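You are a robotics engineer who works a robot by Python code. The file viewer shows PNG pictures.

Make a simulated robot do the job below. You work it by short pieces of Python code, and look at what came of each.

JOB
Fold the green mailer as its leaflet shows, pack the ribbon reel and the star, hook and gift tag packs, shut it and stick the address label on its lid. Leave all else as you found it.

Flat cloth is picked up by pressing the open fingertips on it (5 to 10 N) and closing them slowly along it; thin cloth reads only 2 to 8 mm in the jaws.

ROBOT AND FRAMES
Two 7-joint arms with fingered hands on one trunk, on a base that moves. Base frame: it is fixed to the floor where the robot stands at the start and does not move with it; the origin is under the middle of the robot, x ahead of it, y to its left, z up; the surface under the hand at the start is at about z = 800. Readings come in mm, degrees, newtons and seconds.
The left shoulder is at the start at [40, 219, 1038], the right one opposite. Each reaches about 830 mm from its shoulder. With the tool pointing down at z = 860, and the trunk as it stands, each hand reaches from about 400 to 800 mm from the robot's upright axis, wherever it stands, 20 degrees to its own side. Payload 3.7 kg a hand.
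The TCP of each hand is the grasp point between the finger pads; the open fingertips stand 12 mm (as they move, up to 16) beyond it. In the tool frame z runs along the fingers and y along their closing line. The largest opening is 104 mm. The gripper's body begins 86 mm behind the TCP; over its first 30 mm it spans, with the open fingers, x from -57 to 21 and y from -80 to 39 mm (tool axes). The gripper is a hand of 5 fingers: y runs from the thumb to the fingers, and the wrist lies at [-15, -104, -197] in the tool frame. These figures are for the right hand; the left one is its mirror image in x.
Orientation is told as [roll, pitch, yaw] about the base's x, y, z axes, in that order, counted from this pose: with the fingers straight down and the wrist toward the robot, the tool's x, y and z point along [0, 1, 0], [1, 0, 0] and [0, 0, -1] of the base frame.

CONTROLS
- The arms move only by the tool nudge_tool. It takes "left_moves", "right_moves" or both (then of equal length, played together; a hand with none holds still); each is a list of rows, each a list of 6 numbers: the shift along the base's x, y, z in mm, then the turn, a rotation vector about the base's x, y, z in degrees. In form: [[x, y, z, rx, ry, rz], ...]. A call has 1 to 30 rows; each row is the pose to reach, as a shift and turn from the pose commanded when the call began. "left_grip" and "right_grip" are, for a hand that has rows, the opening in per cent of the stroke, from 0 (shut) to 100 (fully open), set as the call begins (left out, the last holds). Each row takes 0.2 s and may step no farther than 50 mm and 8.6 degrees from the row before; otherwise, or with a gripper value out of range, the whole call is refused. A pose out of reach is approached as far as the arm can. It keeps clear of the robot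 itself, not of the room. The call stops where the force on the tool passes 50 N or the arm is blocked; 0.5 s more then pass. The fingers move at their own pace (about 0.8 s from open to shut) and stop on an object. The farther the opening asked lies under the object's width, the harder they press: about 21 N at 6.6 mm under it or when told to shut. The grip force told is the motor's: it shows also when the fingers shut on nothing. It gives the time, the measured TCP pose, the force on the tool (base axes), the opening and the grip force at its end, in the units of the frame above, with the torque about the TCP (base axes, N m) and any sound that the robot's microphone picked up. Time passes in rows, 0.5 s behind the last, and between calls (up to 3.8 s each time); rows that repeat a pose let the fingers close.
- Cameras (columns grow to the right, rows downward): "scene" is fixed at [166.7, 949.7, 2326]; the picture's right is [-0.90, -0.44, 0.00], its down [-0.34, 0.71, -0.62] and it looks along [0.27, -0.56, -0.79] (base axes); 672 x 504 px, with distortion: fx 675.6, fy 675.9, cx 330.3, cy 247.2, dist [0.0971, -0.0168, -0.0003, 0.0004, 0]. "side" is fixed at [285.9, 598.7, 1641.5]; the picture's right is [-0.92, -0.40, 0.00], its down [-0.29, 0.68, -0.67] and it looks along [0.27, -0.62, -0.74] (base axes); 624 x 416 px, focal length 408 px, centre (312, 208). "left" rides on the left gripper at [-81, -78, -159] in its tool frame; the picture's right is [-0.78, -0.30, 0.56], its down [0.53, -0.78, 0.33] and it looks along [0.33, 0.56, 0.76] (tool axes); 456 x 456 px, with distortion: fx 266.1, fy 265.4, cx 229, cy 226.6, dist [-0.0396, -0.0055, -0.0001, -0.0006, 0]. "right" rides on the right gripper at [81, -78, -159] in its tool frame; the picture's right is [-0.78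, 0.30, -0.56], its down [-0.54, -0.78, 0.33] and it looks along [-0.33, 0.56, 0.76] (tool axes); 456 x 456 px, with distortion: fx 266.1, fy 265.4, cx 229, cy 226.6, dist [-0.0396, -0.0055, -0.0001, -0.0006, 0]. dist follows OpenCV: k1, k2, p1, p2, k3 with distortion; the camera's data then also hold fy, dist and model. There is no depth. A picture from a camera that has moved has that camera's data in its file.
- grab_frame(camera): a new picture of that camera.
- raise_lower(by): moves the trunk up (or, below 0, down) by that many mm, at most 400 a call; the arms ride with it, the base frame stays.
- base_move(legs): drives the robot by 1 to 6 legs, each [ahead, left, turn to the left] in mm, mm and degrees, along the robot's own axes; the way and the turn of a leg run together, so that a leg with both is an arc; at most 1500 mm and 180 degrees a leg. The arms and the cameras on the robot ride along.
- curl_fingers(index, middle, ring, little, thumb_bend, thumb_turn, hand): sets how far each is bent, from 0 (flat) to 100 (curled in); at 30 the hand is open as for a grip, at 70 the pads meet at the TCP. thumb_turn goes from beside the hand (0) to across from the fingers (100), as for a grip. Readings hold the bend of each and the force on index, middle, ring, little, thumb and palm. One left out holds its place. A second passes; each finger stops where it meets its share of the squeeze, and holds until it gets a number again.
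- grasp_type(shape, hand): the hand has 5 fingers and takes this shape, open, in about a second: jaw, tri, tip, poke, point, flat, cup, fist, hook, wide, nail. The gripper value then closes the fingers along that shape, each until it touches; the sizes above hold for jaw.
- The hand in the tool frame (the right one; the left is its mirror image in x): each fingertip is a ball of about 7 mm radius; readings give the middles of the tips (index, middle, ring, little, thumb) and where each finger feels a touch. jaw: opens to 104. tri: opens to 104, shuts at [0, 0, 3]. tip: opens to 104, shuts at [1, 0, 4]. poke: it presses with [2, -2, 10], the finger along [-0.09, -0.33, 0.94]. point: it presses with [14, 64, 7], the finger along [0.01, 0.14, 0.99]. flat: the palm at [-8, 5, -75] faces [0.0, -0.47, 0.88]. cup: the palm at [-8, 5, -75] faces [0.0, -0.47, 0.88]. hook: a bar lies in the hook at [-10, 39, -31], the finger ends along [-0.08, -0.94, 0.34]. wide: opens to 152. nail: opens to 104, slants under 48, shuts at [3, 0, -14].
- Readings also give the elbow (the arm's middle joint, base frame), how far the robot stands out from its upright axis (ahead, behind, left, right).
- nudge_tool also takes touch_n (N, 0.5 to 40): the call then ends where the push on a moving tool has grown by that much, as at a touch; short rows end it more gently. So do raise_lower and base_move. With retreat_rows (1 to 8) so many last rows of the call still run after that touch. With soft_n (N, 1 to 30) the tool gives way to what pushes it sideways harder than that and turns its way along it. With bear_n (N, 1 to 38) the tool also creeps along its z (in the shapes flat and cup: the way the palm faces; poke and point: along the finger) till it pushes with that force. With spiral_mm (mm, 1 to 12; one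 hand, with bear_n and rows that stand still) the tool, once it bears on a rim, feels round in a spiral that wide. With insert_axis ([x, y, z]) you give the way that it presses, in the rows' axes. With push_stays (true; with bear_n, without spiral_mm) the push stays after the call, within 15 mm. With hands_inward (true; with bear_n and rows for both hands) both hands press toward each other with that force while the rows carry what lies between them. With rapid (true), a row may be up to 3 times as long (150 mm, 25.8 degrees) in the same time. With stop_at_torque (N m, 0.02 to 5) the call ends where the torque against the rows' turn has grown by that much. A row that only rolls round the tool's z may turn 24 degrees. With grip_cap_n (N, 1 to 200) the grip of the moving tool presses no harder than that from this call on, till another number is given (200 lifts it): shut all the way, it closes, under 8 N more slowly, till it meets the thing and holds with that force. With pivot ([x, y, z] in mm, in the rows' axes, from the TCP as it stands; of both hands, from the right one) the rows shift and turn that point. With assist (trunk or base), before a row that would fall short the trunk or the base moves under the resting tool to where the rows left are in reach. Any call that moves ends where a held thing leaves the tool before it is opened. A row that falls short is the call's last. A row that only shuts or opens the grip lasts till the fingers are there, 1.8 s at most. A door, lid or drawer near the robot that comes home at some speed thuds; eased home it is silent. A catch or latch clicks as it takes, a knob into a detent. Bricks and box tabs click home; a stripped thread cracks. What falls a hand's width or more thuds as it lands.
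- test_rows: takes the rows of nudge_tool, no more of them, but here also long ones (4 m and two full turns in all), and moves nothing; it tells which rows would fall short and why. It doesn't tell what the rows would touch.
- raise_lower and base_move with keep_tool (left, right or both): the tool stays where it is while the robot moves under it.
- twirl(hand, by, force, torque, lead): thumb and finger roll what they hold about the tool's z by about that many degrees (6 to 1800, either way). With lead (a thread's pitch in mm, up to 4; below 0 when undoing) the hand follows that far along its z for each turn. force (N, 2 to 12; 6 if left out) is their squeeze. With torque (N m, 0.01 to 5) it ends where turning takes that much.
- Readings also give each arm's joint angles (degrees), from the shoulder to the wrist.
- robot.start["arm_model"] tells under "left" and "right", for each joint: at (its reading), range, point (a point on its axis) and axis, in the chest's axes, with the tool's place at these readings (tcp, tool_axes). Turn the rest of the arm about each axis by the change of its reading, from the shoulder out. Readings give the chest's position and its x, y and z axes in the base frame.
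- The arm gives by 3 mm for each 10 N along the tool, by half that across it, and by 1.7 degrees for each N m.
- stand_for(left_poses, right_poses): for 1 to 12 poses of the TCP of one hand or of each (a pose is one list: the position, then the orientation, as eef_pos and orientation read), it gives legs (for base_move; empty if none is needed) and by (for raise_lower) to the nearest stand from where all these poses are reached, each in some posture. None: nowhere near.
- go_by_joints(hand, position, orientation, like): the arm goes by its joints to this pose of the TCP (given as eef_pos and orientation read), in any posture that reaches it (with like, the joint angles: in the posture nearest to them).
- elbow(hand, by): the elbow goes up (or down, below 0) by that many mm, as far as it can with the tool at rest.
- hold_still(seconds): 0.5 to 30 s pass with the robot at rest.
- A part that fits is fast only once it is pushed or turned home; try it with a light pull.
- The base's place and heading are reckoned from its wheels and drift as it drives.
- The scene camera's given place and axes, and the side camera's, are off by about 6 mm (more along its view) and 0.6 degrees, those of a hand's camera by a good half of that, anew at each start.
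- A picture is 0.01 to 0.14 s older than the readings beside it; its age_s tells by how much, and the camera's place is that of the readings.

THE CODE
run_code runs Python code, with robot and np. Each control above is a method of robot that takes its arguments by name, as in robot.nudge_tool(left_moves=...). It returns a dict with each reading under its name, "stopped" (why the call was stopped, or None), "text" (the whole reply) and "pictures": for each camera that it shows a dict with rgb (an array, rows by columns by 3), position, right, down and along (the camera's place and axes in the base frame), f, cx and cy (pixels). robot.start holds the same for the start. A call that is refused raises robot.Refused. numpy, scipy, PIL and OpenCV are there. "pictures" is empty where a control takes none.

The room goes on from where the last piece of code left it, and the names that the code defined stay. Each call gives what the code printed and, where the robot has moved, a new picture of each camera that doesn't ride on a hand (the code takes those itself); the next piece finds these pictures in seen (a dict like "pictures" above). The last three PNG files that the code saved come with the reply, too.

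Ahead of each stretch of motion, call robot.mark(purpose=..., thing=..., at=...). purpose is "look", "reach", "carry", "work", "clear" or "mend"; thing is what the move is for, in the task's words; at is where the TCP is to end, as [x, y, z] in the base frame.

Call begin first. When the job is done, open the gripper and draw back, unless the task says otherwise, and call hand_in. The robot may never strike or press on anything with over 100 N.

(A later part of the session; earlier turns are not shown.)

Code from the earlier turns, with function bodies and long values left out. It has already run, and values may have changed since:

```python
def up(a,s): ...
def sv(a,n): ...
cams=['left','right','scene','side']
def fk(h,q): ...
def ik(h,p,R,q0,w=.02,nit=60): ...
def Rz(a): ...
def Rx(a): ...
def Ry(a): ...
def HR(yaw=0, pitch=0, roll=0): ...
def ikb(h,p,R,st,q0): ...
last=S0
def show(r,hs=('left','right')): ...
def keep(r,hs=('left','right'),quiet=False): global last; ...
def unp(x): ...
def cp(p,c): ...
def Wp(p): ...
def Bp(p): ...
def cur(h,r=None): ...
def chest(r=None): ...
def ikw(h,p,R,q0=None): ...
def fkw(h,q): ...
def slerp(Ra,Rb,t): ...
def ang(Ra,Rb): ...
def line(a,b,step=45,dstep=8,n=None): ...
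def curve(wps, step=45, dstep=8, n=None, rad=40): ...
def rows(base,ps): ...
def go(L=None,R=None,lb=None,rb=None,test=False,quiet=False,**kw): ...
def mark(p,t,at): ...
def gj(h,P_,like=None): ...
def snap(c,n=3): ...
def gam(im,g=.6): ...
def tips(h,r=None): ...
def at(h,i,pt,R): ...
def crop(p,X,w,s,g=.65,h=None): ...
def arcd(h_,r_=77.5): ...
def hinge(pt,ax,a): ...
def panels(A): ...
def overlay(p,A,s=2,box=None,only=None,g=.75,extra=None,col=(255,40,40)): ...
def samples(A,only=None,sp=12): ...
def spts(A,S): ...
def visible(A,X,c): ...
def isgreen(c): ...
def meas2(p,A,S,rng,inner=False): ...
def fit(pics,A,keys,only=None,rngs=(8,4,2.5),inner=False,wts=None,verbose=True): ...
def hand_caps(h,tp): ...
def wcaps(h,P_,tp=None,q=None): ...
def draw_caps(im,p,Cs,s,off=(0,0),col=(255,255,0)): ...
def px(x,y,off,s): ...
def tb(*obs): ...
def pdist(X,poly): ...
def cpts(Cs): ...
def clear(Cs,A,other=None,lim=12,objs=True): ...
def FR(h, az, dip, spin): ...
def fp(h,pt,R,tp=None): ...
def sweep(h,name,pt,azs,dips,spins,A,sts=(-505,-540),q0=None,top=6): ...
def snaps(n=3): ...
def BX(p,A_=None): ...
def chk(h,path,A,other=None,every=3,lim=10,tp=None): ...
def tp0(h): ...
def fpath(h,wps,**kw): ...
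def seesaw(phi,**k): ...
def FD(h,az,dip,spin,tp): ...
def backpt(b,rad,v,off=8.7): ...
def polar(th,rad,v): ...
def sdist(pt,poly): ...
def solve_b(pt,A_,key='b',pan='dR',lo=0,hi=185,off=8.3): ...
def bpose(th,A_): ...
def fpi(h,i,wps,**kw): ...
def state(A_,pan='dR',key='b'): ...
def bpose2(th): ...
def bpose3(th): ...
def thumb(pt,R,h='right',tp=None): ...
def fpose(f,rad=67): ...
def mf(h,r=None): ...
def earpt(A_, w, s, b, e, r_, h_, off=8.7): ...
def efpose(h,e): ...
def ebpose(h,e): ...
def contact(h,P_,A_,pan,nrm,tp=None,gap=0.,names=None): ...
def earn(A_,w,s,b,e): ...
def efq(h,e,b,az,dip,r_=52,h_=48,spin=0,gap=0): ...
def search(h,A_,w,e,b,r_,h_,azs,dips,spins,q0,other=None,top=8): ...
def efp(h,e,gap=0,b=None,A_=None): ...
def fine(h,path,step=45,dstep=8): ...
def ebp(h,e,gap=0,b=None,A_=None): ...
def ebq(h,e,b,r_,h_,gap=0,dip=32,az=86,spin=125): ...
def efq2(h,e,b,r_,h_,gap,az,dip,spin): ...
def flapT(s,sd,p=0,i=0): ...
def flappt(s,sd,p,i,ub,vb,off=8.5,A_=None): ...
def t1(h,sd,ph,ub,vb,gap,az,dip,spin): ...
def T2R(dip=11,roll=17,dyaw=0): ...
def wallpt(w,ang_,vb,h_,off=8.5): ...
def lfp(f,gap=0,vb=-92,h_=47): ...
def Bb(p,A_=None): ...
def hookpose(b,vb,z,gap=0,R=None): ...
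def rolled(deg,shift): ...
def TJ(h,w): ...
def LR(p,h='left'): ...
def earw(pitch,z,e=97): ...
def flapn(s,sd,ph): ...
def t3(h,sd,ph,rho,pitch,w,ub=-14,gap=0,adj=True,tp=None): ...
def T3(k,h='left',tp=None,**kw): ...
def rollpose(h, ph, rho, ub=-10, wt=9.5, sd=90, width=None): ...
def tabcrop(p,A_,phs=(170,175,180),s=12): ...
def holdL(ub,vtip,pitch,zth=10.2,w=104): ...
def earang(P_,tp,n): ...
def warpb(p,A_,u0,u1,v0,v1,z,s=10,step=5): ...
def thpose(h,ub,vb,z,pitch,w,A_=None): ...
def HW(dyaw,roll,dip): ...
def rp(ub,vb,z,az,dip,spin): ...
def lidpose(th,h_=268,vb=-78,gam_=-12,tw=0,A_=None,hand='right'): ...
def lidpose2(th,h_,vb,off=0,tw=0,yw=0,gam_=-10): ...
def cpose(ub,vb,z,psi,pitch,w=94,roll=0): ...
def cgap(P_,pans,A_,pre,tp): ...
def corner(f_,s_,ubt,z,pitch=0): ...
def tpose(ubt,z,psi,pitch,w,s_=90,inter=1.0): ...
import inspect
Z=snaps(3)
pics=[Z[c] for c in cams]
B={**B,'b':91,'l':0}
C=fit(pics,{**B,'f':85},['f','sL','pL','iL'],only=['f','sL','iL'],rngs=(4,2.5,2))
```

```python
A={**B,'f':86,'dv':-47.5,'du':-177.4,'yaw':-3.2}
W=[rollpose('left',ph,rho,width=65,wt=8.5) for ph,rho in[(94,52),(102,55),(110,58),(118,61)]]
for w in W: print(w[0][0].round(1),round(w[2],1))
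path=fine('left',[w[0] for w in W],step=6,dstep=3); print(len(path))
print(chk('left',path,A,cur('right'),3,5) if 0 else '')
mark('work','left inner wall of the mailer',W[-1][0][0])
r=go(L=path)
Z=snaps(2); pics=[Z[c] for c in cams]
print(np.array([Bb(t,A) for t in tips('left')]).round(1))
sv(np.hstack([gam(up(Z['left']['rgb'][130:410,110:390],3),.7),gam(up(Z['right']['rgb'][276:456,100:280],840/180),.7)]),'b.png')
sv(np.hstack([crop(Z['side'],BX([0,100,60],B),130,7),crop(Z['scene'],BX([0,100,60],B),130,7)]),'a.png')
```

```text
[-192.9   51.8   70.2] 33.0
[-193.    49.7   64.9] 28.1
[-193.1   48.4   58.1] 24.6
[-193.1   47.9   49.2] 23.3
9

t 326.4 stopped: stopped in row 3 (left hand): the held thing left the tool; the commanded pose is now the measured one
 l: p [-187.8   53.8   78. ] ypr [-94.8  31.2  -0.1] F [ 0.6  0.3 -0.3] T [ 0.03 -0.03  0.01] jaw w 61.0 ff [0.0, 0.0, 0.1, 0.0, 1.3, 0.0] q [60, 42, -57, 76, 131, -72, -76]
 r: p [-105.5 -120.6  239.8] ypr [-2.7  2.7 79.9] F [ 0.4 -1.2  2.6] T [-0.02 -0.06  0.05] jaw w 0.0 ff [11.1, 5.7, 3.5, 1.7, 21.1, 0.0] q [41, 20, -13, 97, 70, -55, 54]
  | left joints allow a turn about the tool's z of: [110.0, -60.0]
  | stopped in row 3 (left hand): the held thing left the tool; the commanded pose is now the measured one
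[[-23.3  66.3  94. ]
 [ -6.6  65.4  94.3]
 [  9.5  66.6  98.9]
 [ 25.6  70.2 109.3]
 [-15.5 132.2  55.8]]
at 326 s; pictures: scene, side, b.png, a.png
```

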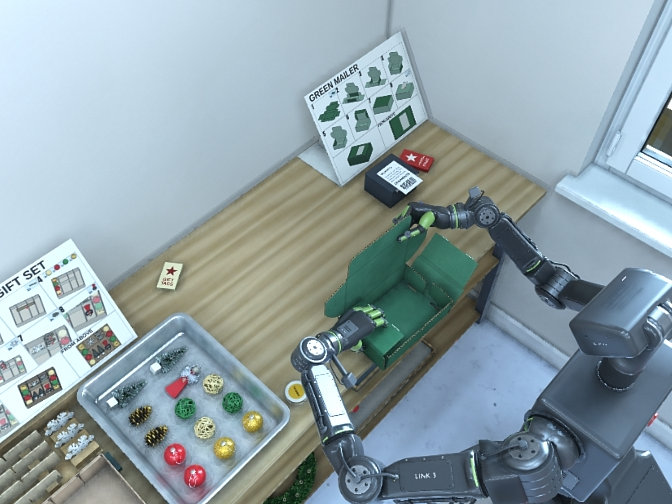

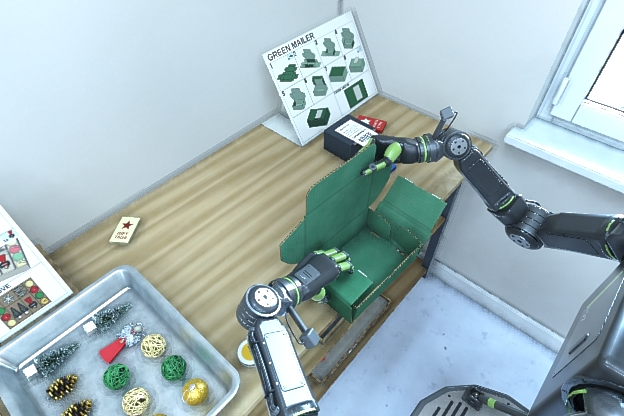

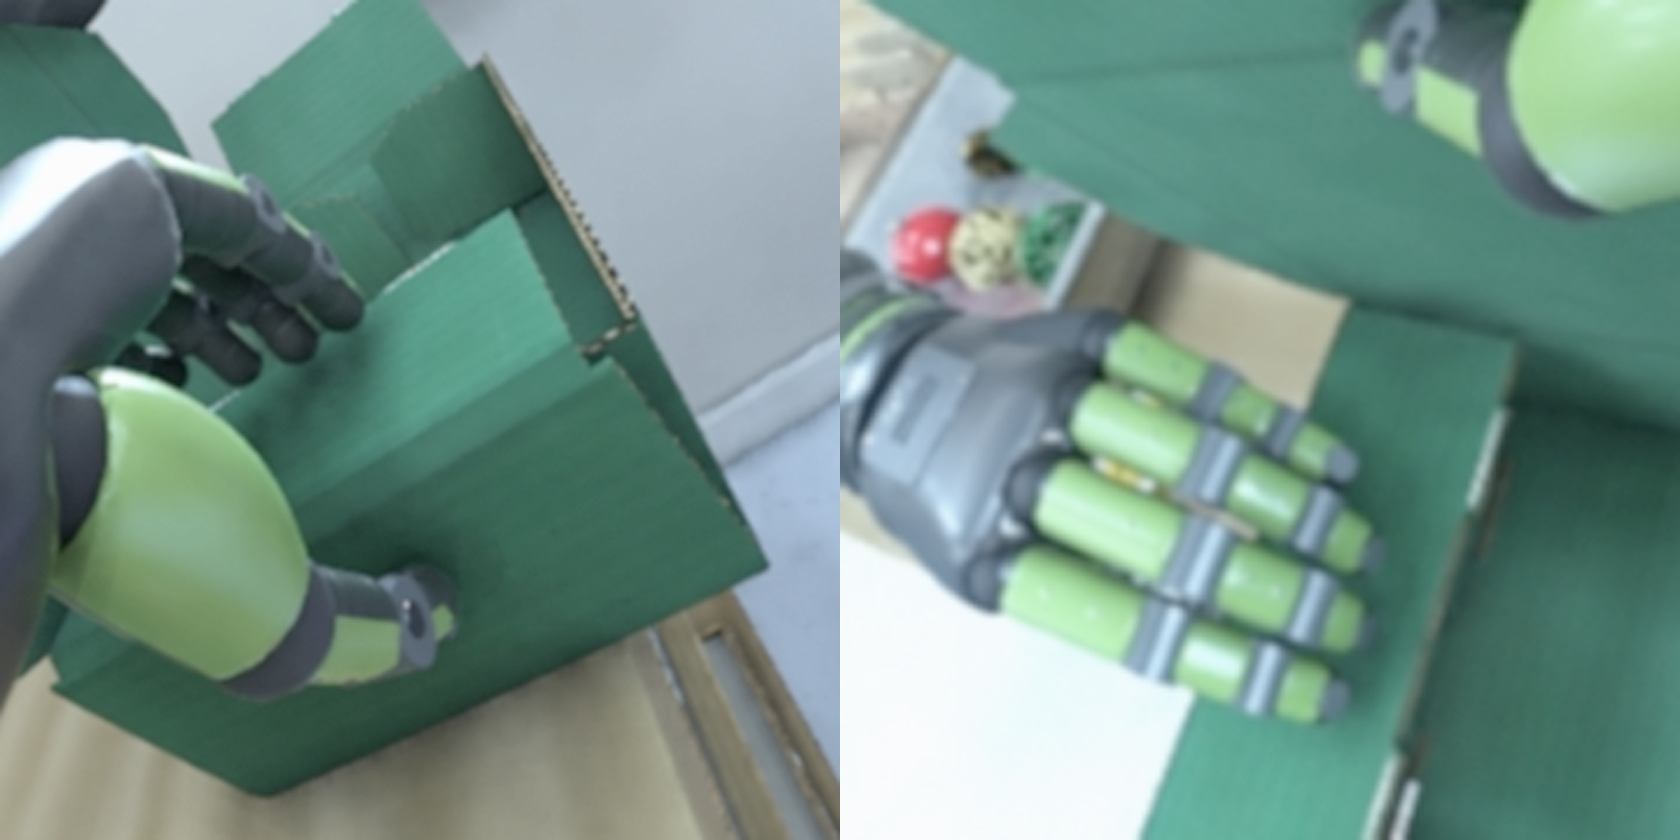

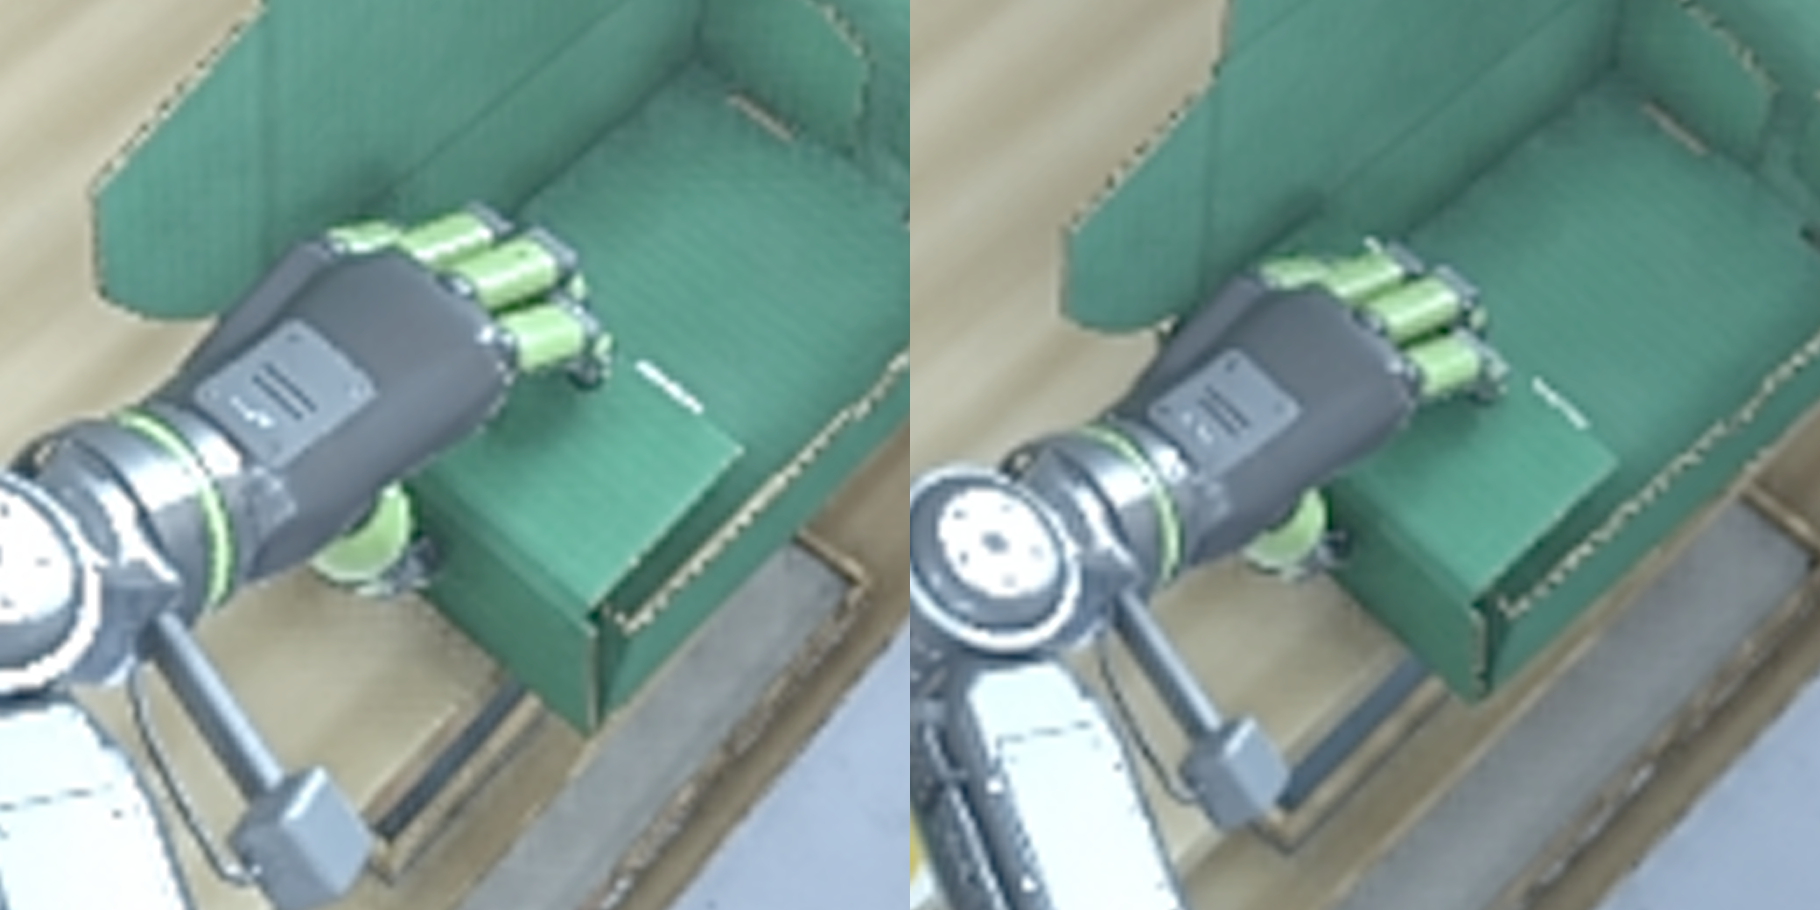

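```python
W=[rollpose('left',ph,rho,width=61,wt=8.5) for ph,rho in[(94,50),(102,53),(110,56),(118,59)]]
for w in W: print(w[0][0].round(1),round(w[2],1))
path=fine('left',[w[0] for w in W],step=6,dstep=3); print(len(path))
pr,Rr=cur('right'); Rp=[(pr+[0,0,-1.2],Rr),(pr+[0,0,-2.5],Rr)]
r=go(L=path,R=Rp)
def look(c=(0,100,60)):
    global Z,pics
    Z=snaps(2); pics=[Z[k] for k in cams]
    print(np.array([Bb(t,A) for t in tips('left')]).round(1).tolist())
    sv(np.hstack([gam(up(Z['left']['rgb'][130:410,110:390],3),.7),gam(up(Z['right']['rgb'][276:456,100:280],840/180),.7)]),'b.png')
    sv(np.hstack([crop(Z['side'],BX(c,A),130,7),crop(Z['scene'],BX(c,A),130,7)]),'a.png')
look()
```

```text
[-192.8   52.6   72.6] 31.1
[-193.    50.5   67.9] 25.5
[-193.    49.1   61.8] 21.2
[-193.1   48.5   53.5] 19.3
8
t 328.5 stopped: None
 l: p [-193.2   48.7   52. ] ypr [-93.6  19.3   0. ] F [-0.4  0.6  0.6] T [ 0.03  0.02 -0.01] jaw w 61.5 ff [0.1, 0.2, 0.1, 0.1, 0.5, 0.0] q [63, 42, -63, 81, 120, -68, -68]
 r: p [-106.5 -121.2  239.8] ypr [-2.6  2.9 80.1] F [ 0.8 -1.2  6.6] T [-0.07 -0.12  0.09] jaw w 0.0 ff [11.2, 6.1, 3.8, 2.0, 22.2, 0.3] q [40, 20, -13, 97, 70, -55, 54]
  | left joints allow a turn about the tool's z of: [120.0, -210.0]
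  | right joints allow a turn about the tool's z of: [140.0, -110.0]
[[-27.7, 58.1, 60.5], [-11.0, 57.6, 60.8], [5.1, 58.1, 65.6], [21.1, 59.9, 76.7], [-21.2, 130.7, 36.8]]
at 328 s; pictures: scene, side, b.png, a.png
```

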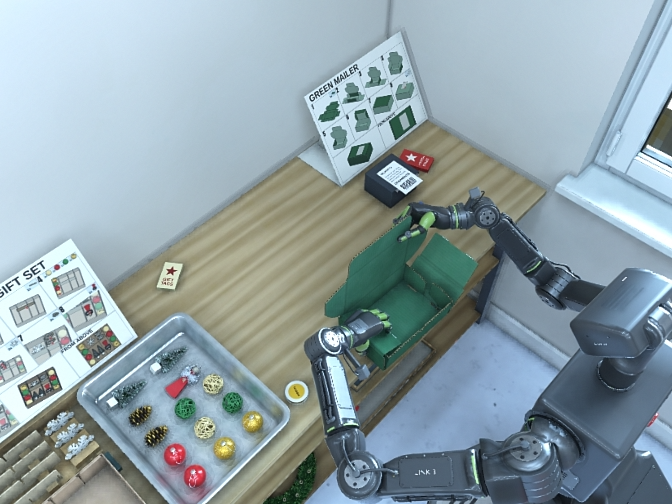

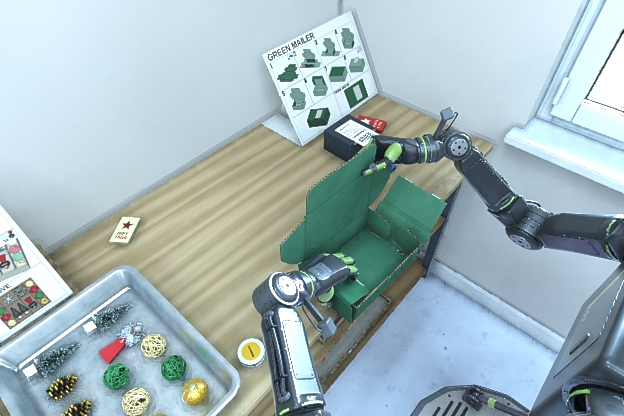

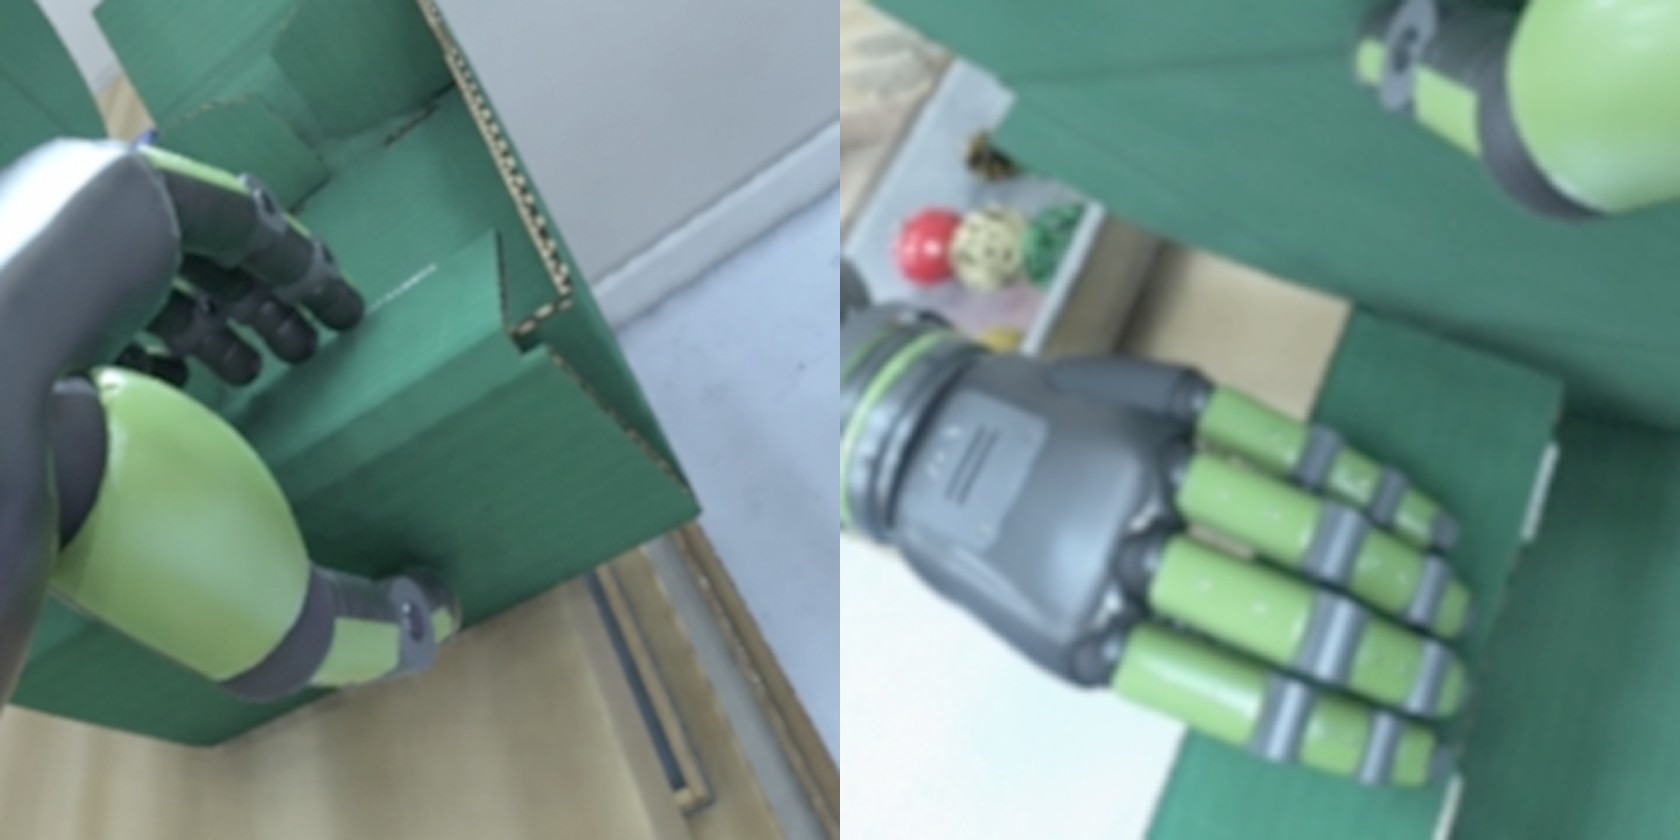

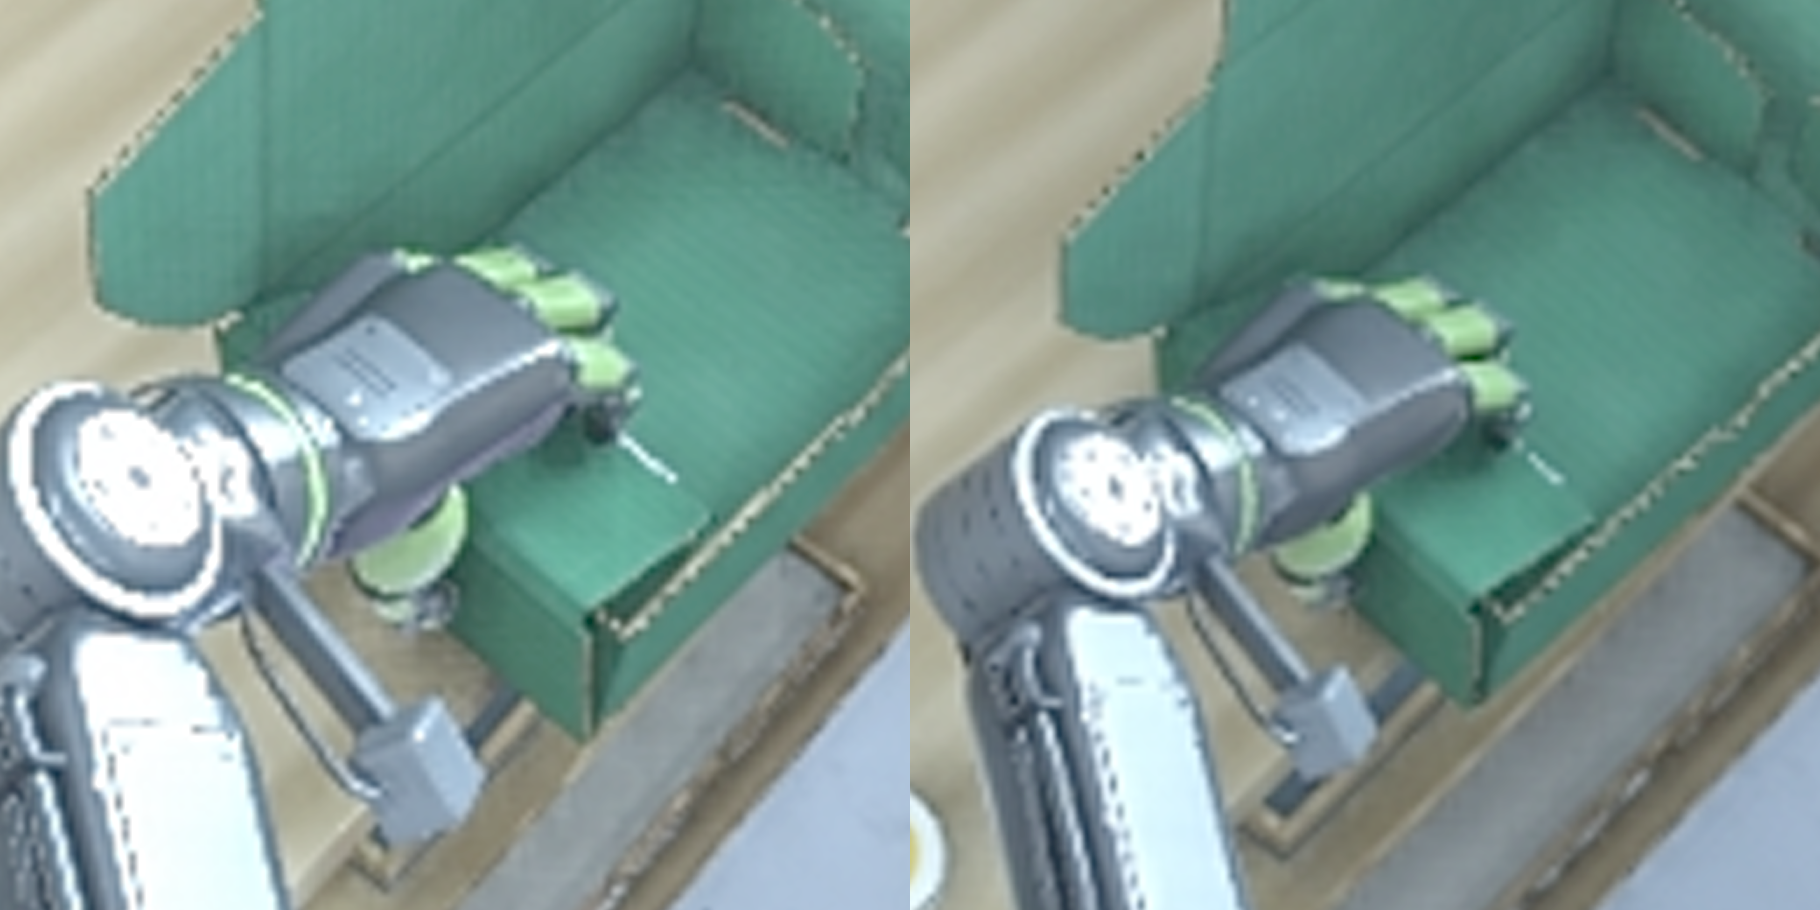

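```python
B=fit(pics,{**A,'dv':-45.5,'sL':87,'pL':58,'iL':58},['du','dv','yaw','b','l'],rngs=(4,3,2))
C=fit(pics,B,['f','sL'],only=['f','sL'],rngs=(3,2.5,2))
sv(np.hstack([overlay(Z['left'],C,3,(110,130,390,410),only=['f','sL','pL','iL','base','efL']),overlay(Z['side'],C,840/130,(290,200,420,330),only=['f','sL','pL','iL','base','efL','b'])]),'c.png')
for ph,rho in[(128,59),(135,58),(152,56),(166,54)]:
    w=rollpose('left',ph,rho,wt=8.5); print(w[0][0].round(1),round(w[1],1),round(w[2],1))
```

```text
fit {'du': (-177.4, 0.3), 'dv': (-45.2, 0.4), 'yaw': (-3.3, 0.1), 'b': (94.7, 0.5), 'l': (-4.5, 0.8)} n [55, 39, 96, 80] med 0.5
fit {'f': (84.2, 0.2), 'sL': (86.0, 0.9)} n [22, 0, 13, 12] med 0.32
[-193.    50.2   47.6] 54.8 14.1
[-192.9   52.3   43.3] 49.7 12.5
[-192.5   58.4   35.2] 35.8 8.0
[-192.2   64.3   31.4] 23.2 4.5
at 328 s; pictures: c.png
```

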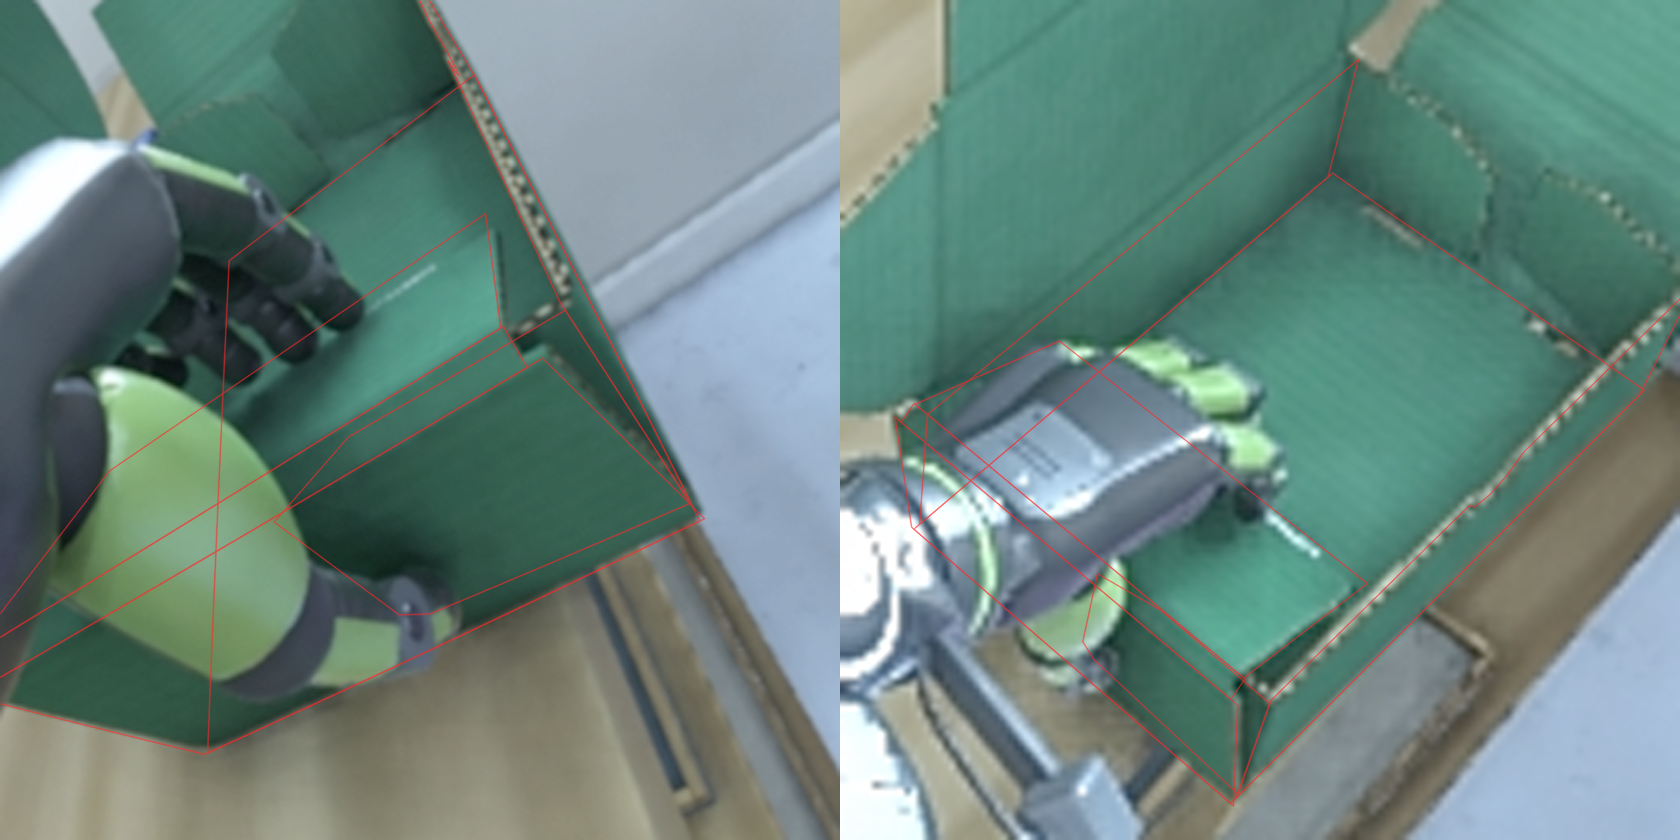

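```python
A={**B,'dv':-47.5,'b':91,'l':0}
mark('work','left inner wall of the mailer',rollpose('left',166,54,wt=8.5)[0][0])
for ph,rho,n in[(135,58,5),(152,56,5)]:
    w=rollpose('left',ph,rho,wt=8.5)
    r=go(L=line(cur('left'),w[0],n=n),left_grip=w[1]/1.04)
    if r['stopped']: break
look()
```

```text
t 330.0 stopped: None
 l: p [-192.8   54.4   43.7] ypr [-93.   12.3   0.1] F [0.3 2.6 1.7] T [ 0.04 -0.02  0.  ] jaw w 42.1 ff [0.8, 0.1, 0.1, 0.0, 3.9, 0.0] q [66, 41, -66, 83, 114, -69, -63]
 r: p [-106.5 -121.2  239.8] ypr [-2.6  2.9 80. ] F [ 0.8 -1.2  5.7] T [-0.06 -0.14  0.08] jaw w 0.0 ff [11.5, 6.1, 3.8, 1.9, 22.3, 0.4] q [40, 20, -13, 97, 70, -55, 54]
  | left joints allow a turn about the tool's z of: [120.0, -210.0]
t 332.2 stopped: None
 l: p [-193.3   56.5   34. ] ypr [-93.2   8.1  -0.3] F [ 0.9 -0.   0.5] T [ 0.03 -0.03 -0.01] jaw w 27.9 ff [0.3, 0.4, 0.5, 0.0, 0.3, 0.1] q [68, 41, -69, 83, 111, -69, -61]
 r: p [-106.3 -120.9  238.6] ypr [-2.6  3.2 80. ] F [ 2.  -1.4  6.7] T [-0.   -0.18  0.09] jaw w 0.0 ff [11.5, 4.4, 3.5, 3.9, 21.8, 0.1] q [40, 20, -13, 97, 70, -55, 54]
  | left joints allow a turn about the tool's z of: [120.0, -210.0]
[[-27.8, 80.0, 33.1], [-10.1, 80.4, 33.3], [4.8, 82.9, 36.4], [20.1, 85.9, 47.6], [-21.8, 124.6, 28.0]]
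at 332 s; pictures: scene, side, b.png, a.png
```

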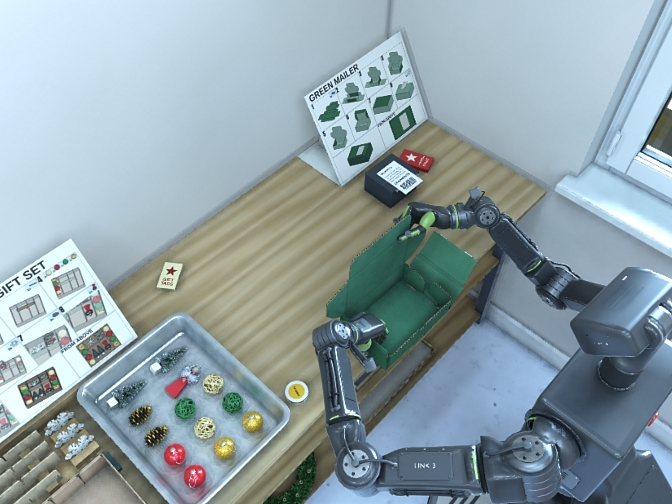

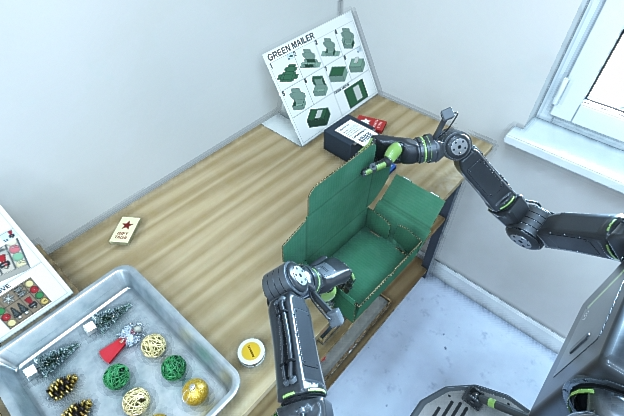

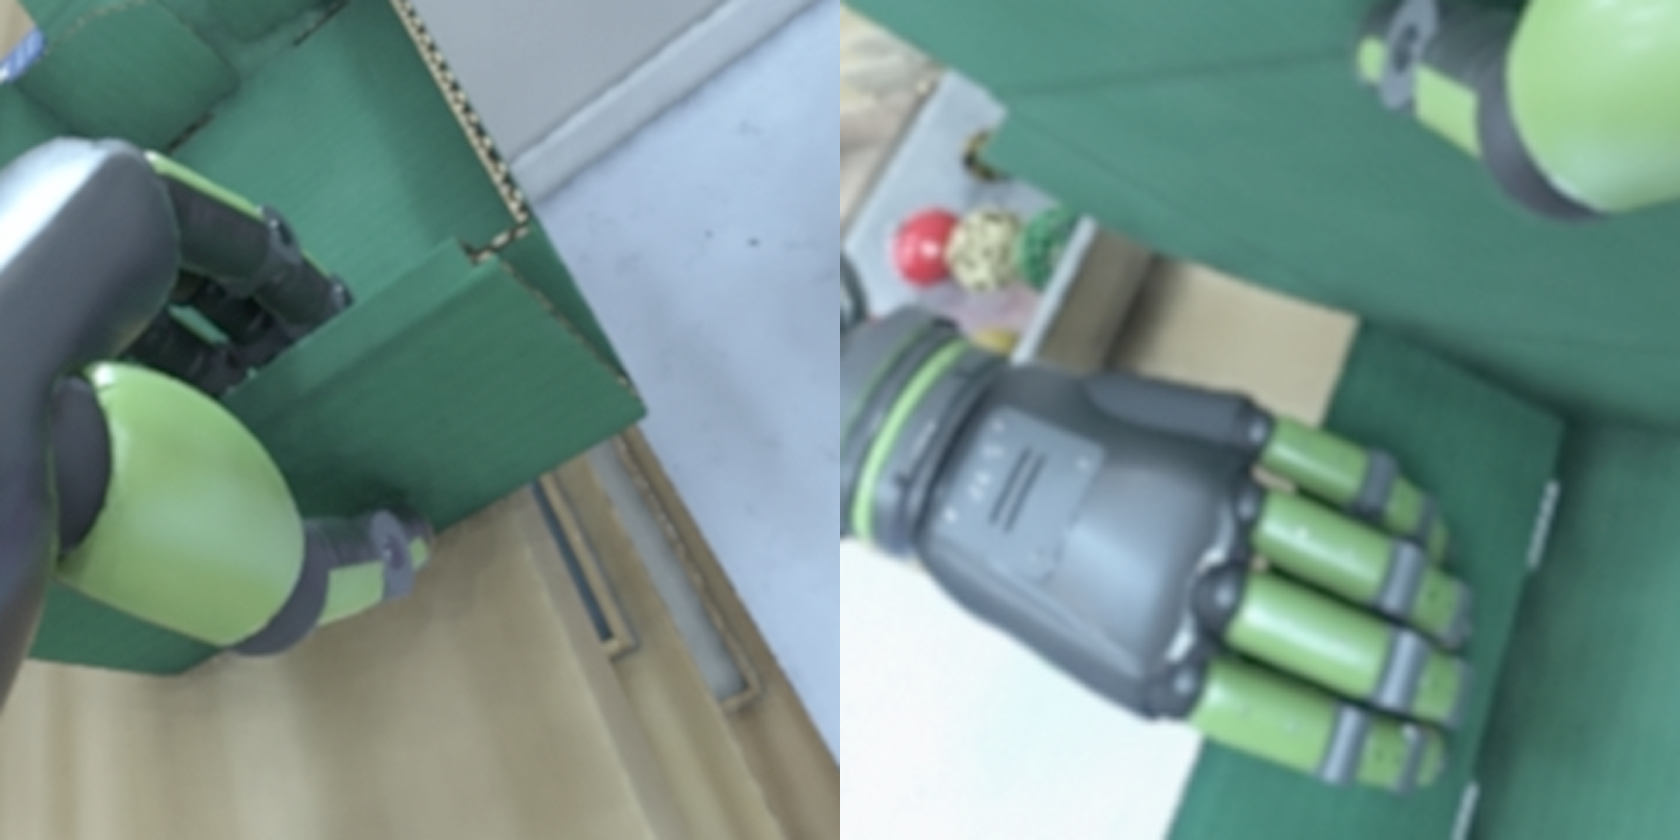

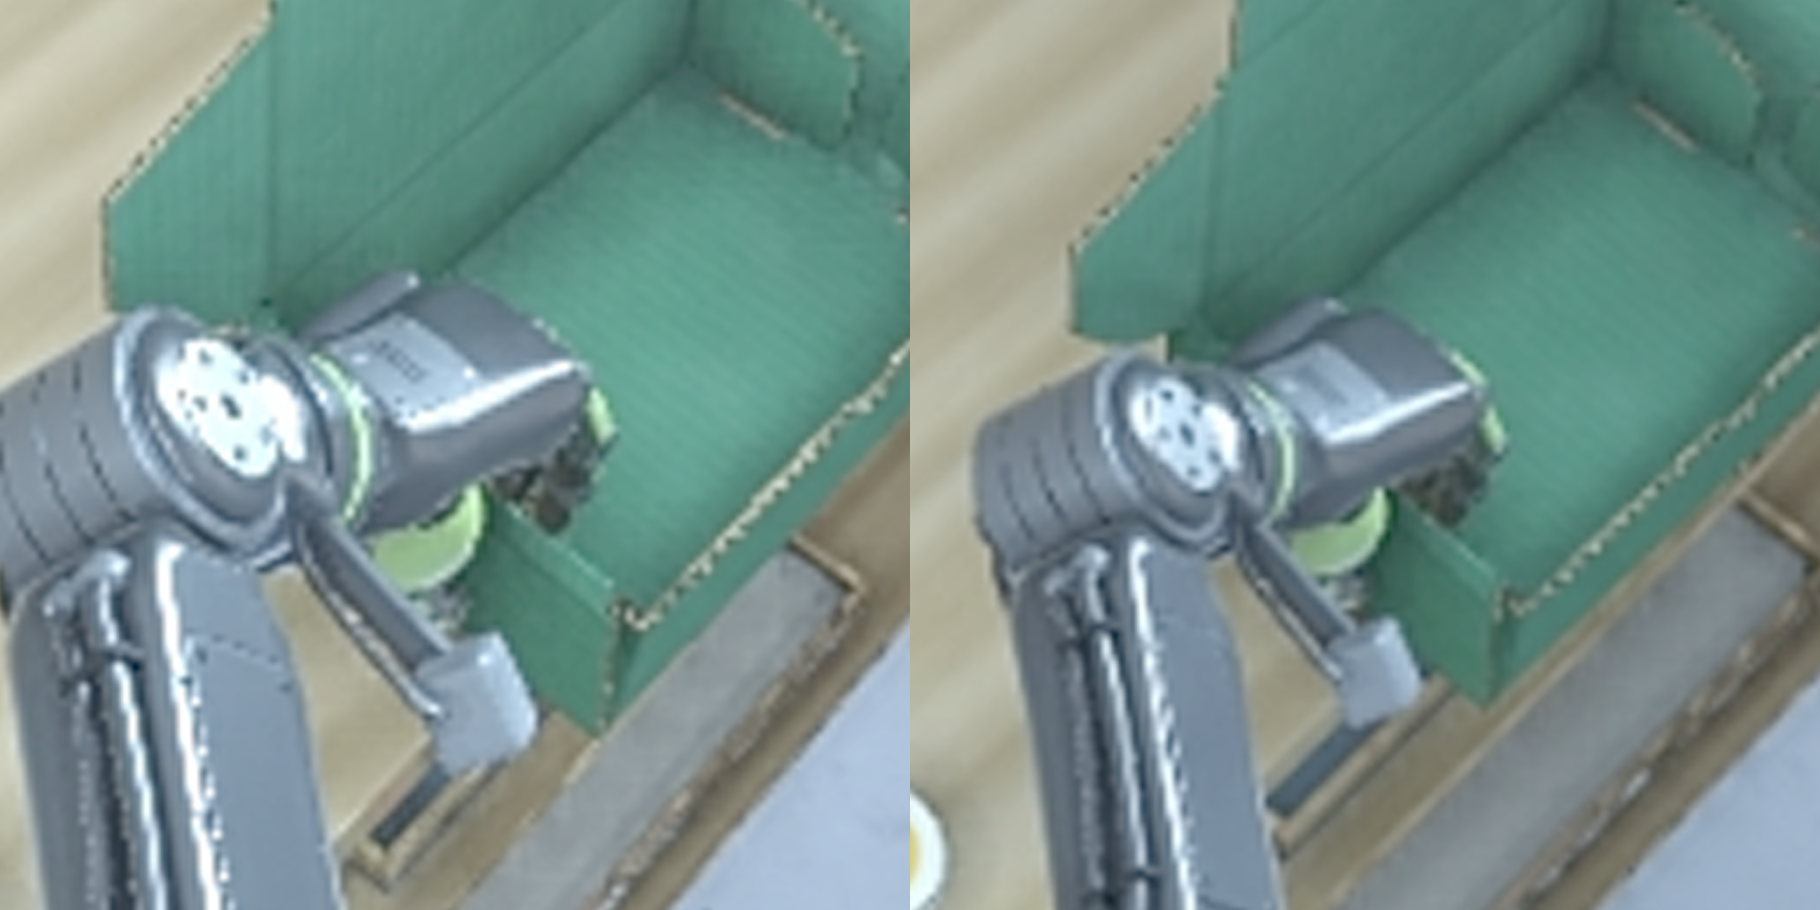

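```python
B=fit(pics,{**B,'dv':-48,'yaw':-1.5,'sL':90,'pL':75,'iL':78},['du','dv','yaw','b','l'],rngs=(5,3,2))
C=fit(pics,B,['f'],only=['f'],rngs=(3,2.5,2))
sv(np.hstack([overlay(Z['left'],C,3,(110,130,390,410),only=['f','sL','pL','iL','base','efL']),overlay(Z['side'],C,840/130,(290,200,420,330),only=['f','sL','pL','iL','base','efL','b'])]),'c.png')
print(np.array([Bb(t,B) for t in tips('left')]).round(1).tolist())
```

```text
fit {'du': (-176.5, 0.3), 'dv': (-48.0, 0.3), 'yaw': (-1.7, 0.1), 'b': (94.6, 0.6), 'l': (-3.9, 0.8)} n [61, 51, 113, 72] med 0.45
fit {'f': (85.1, 0.2)} n [18, 0, 20, 2] med 0.25
[[-26.5, 81.2, 33.1], [-8.8, 81.1, 33.3], [6.1, 83.2, 36.4], [21.6, 85.8, 47.6], [-19.3, 125.7, 28.0]]
at 332 s; pictures: c.png
```

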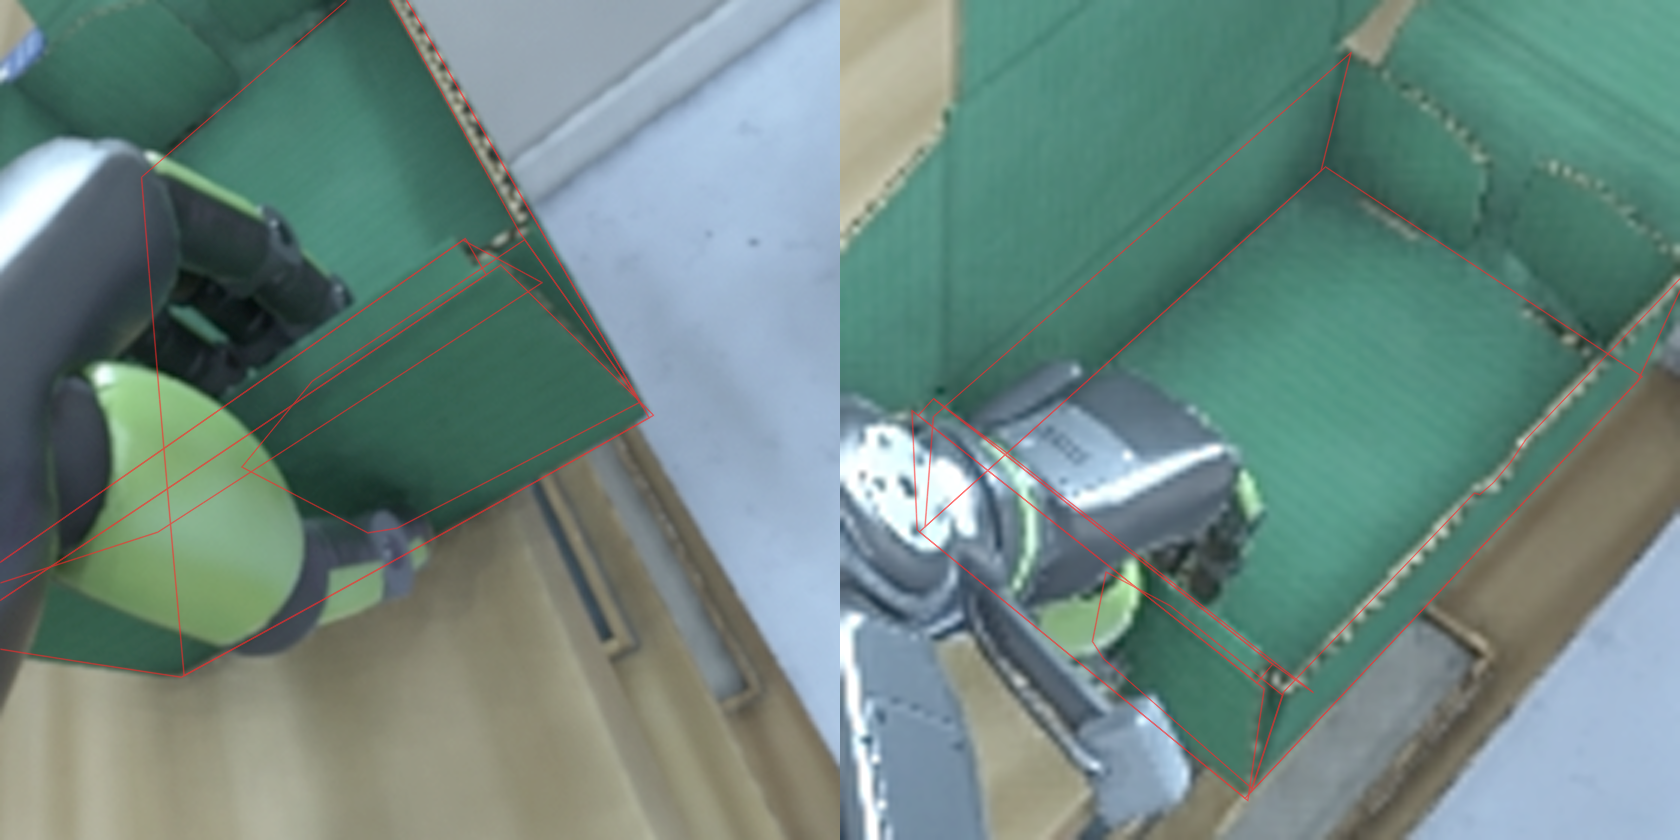

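```python
A={**B,'dv':-50.5,'b':91,'l':0}
fin=(BX([-14,117.8,27]),LR(0))
mark('work','left inner wall of the mailer',fin[0])
w=rollpose('left',166,54,wt=8.5,ub=-8)
print(w[0][0],w[1],fin[0],cur('left')[0])
r=go(L=line(cur('left'),w[0],n=4),left_grip=19/1.04)
if not r['stopped']:
    r=go(L=line(cur('left'),fin,n=4)+[fin]*4,left_grip=0)
look()
```

```text
[-192.16704179   60.7781763    31.43650593] 23.16840089086526 [-186.95968041   67.66463299   27.        ] [-193.30679459   56.45066884   34.        ]
t 333.5 stopped: None
 l: p [-192.7   61.8   29.9] ypr [-92.2   4.6   0.3] F [-1.6  1.6 -0.3] T [-0.   -0.02  0.  ] jaw w 16.7 ff [1.2, 0.0, 0.0, 0.1, 2.8, 0.0] q [69, 41, -71, 84, 108, -69, -58]
 r: p [-105.9 -122.5  240.1] ypr [-2.6  3.2 80. ] F [ 0.7 -3.5  7.2] T [-0.08 -0.24  0.12] jaw w 0.0 ff [9.9, 4.1, 4.3, 4.3, 21.2, 0.6] q [40, 20, -13, 97, 70, -55, 53]
  | left joints allow a turn about the tool's z of: [120.0, -200.0]
t 335.7 stopped: None
 l: p [-185.2   66.2   30.6] ypr [-91.7  -0.    0.1] F [-2.7  0.1  2.6] T [ 0.    0.   -0.06] jaw w 11.4 ff [9.3, 4.3, 0.3, 1.1, 15.3, 0.0] q [72, 40, -72, 83, 105, -71, -55]
 r: p [-106.2 -122.4  238.8] ypr [-2.7  3.1 79.9] F [ 1.4 -2.2  5.8] T [-0.06 -0.19  0.07] jaw w 0.0 ff [11.1, 3.9, 3.7, 4.0, 21.2, 0.5] q [40, 20, -13, 97, 70, -55, 54]
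  | left joints allow a turn about the tool's z of: [120.0, -210.0]
[[-18.6, 106.9, 28.1], [-1.7, 105.8, 28.0], [14.5, 104.8, 31.3], [29.7, 105.4, 42.1], [-12.4, 125.1, 30.1]]
at 336 s; pictures: scene, side, b.png, a.png
```

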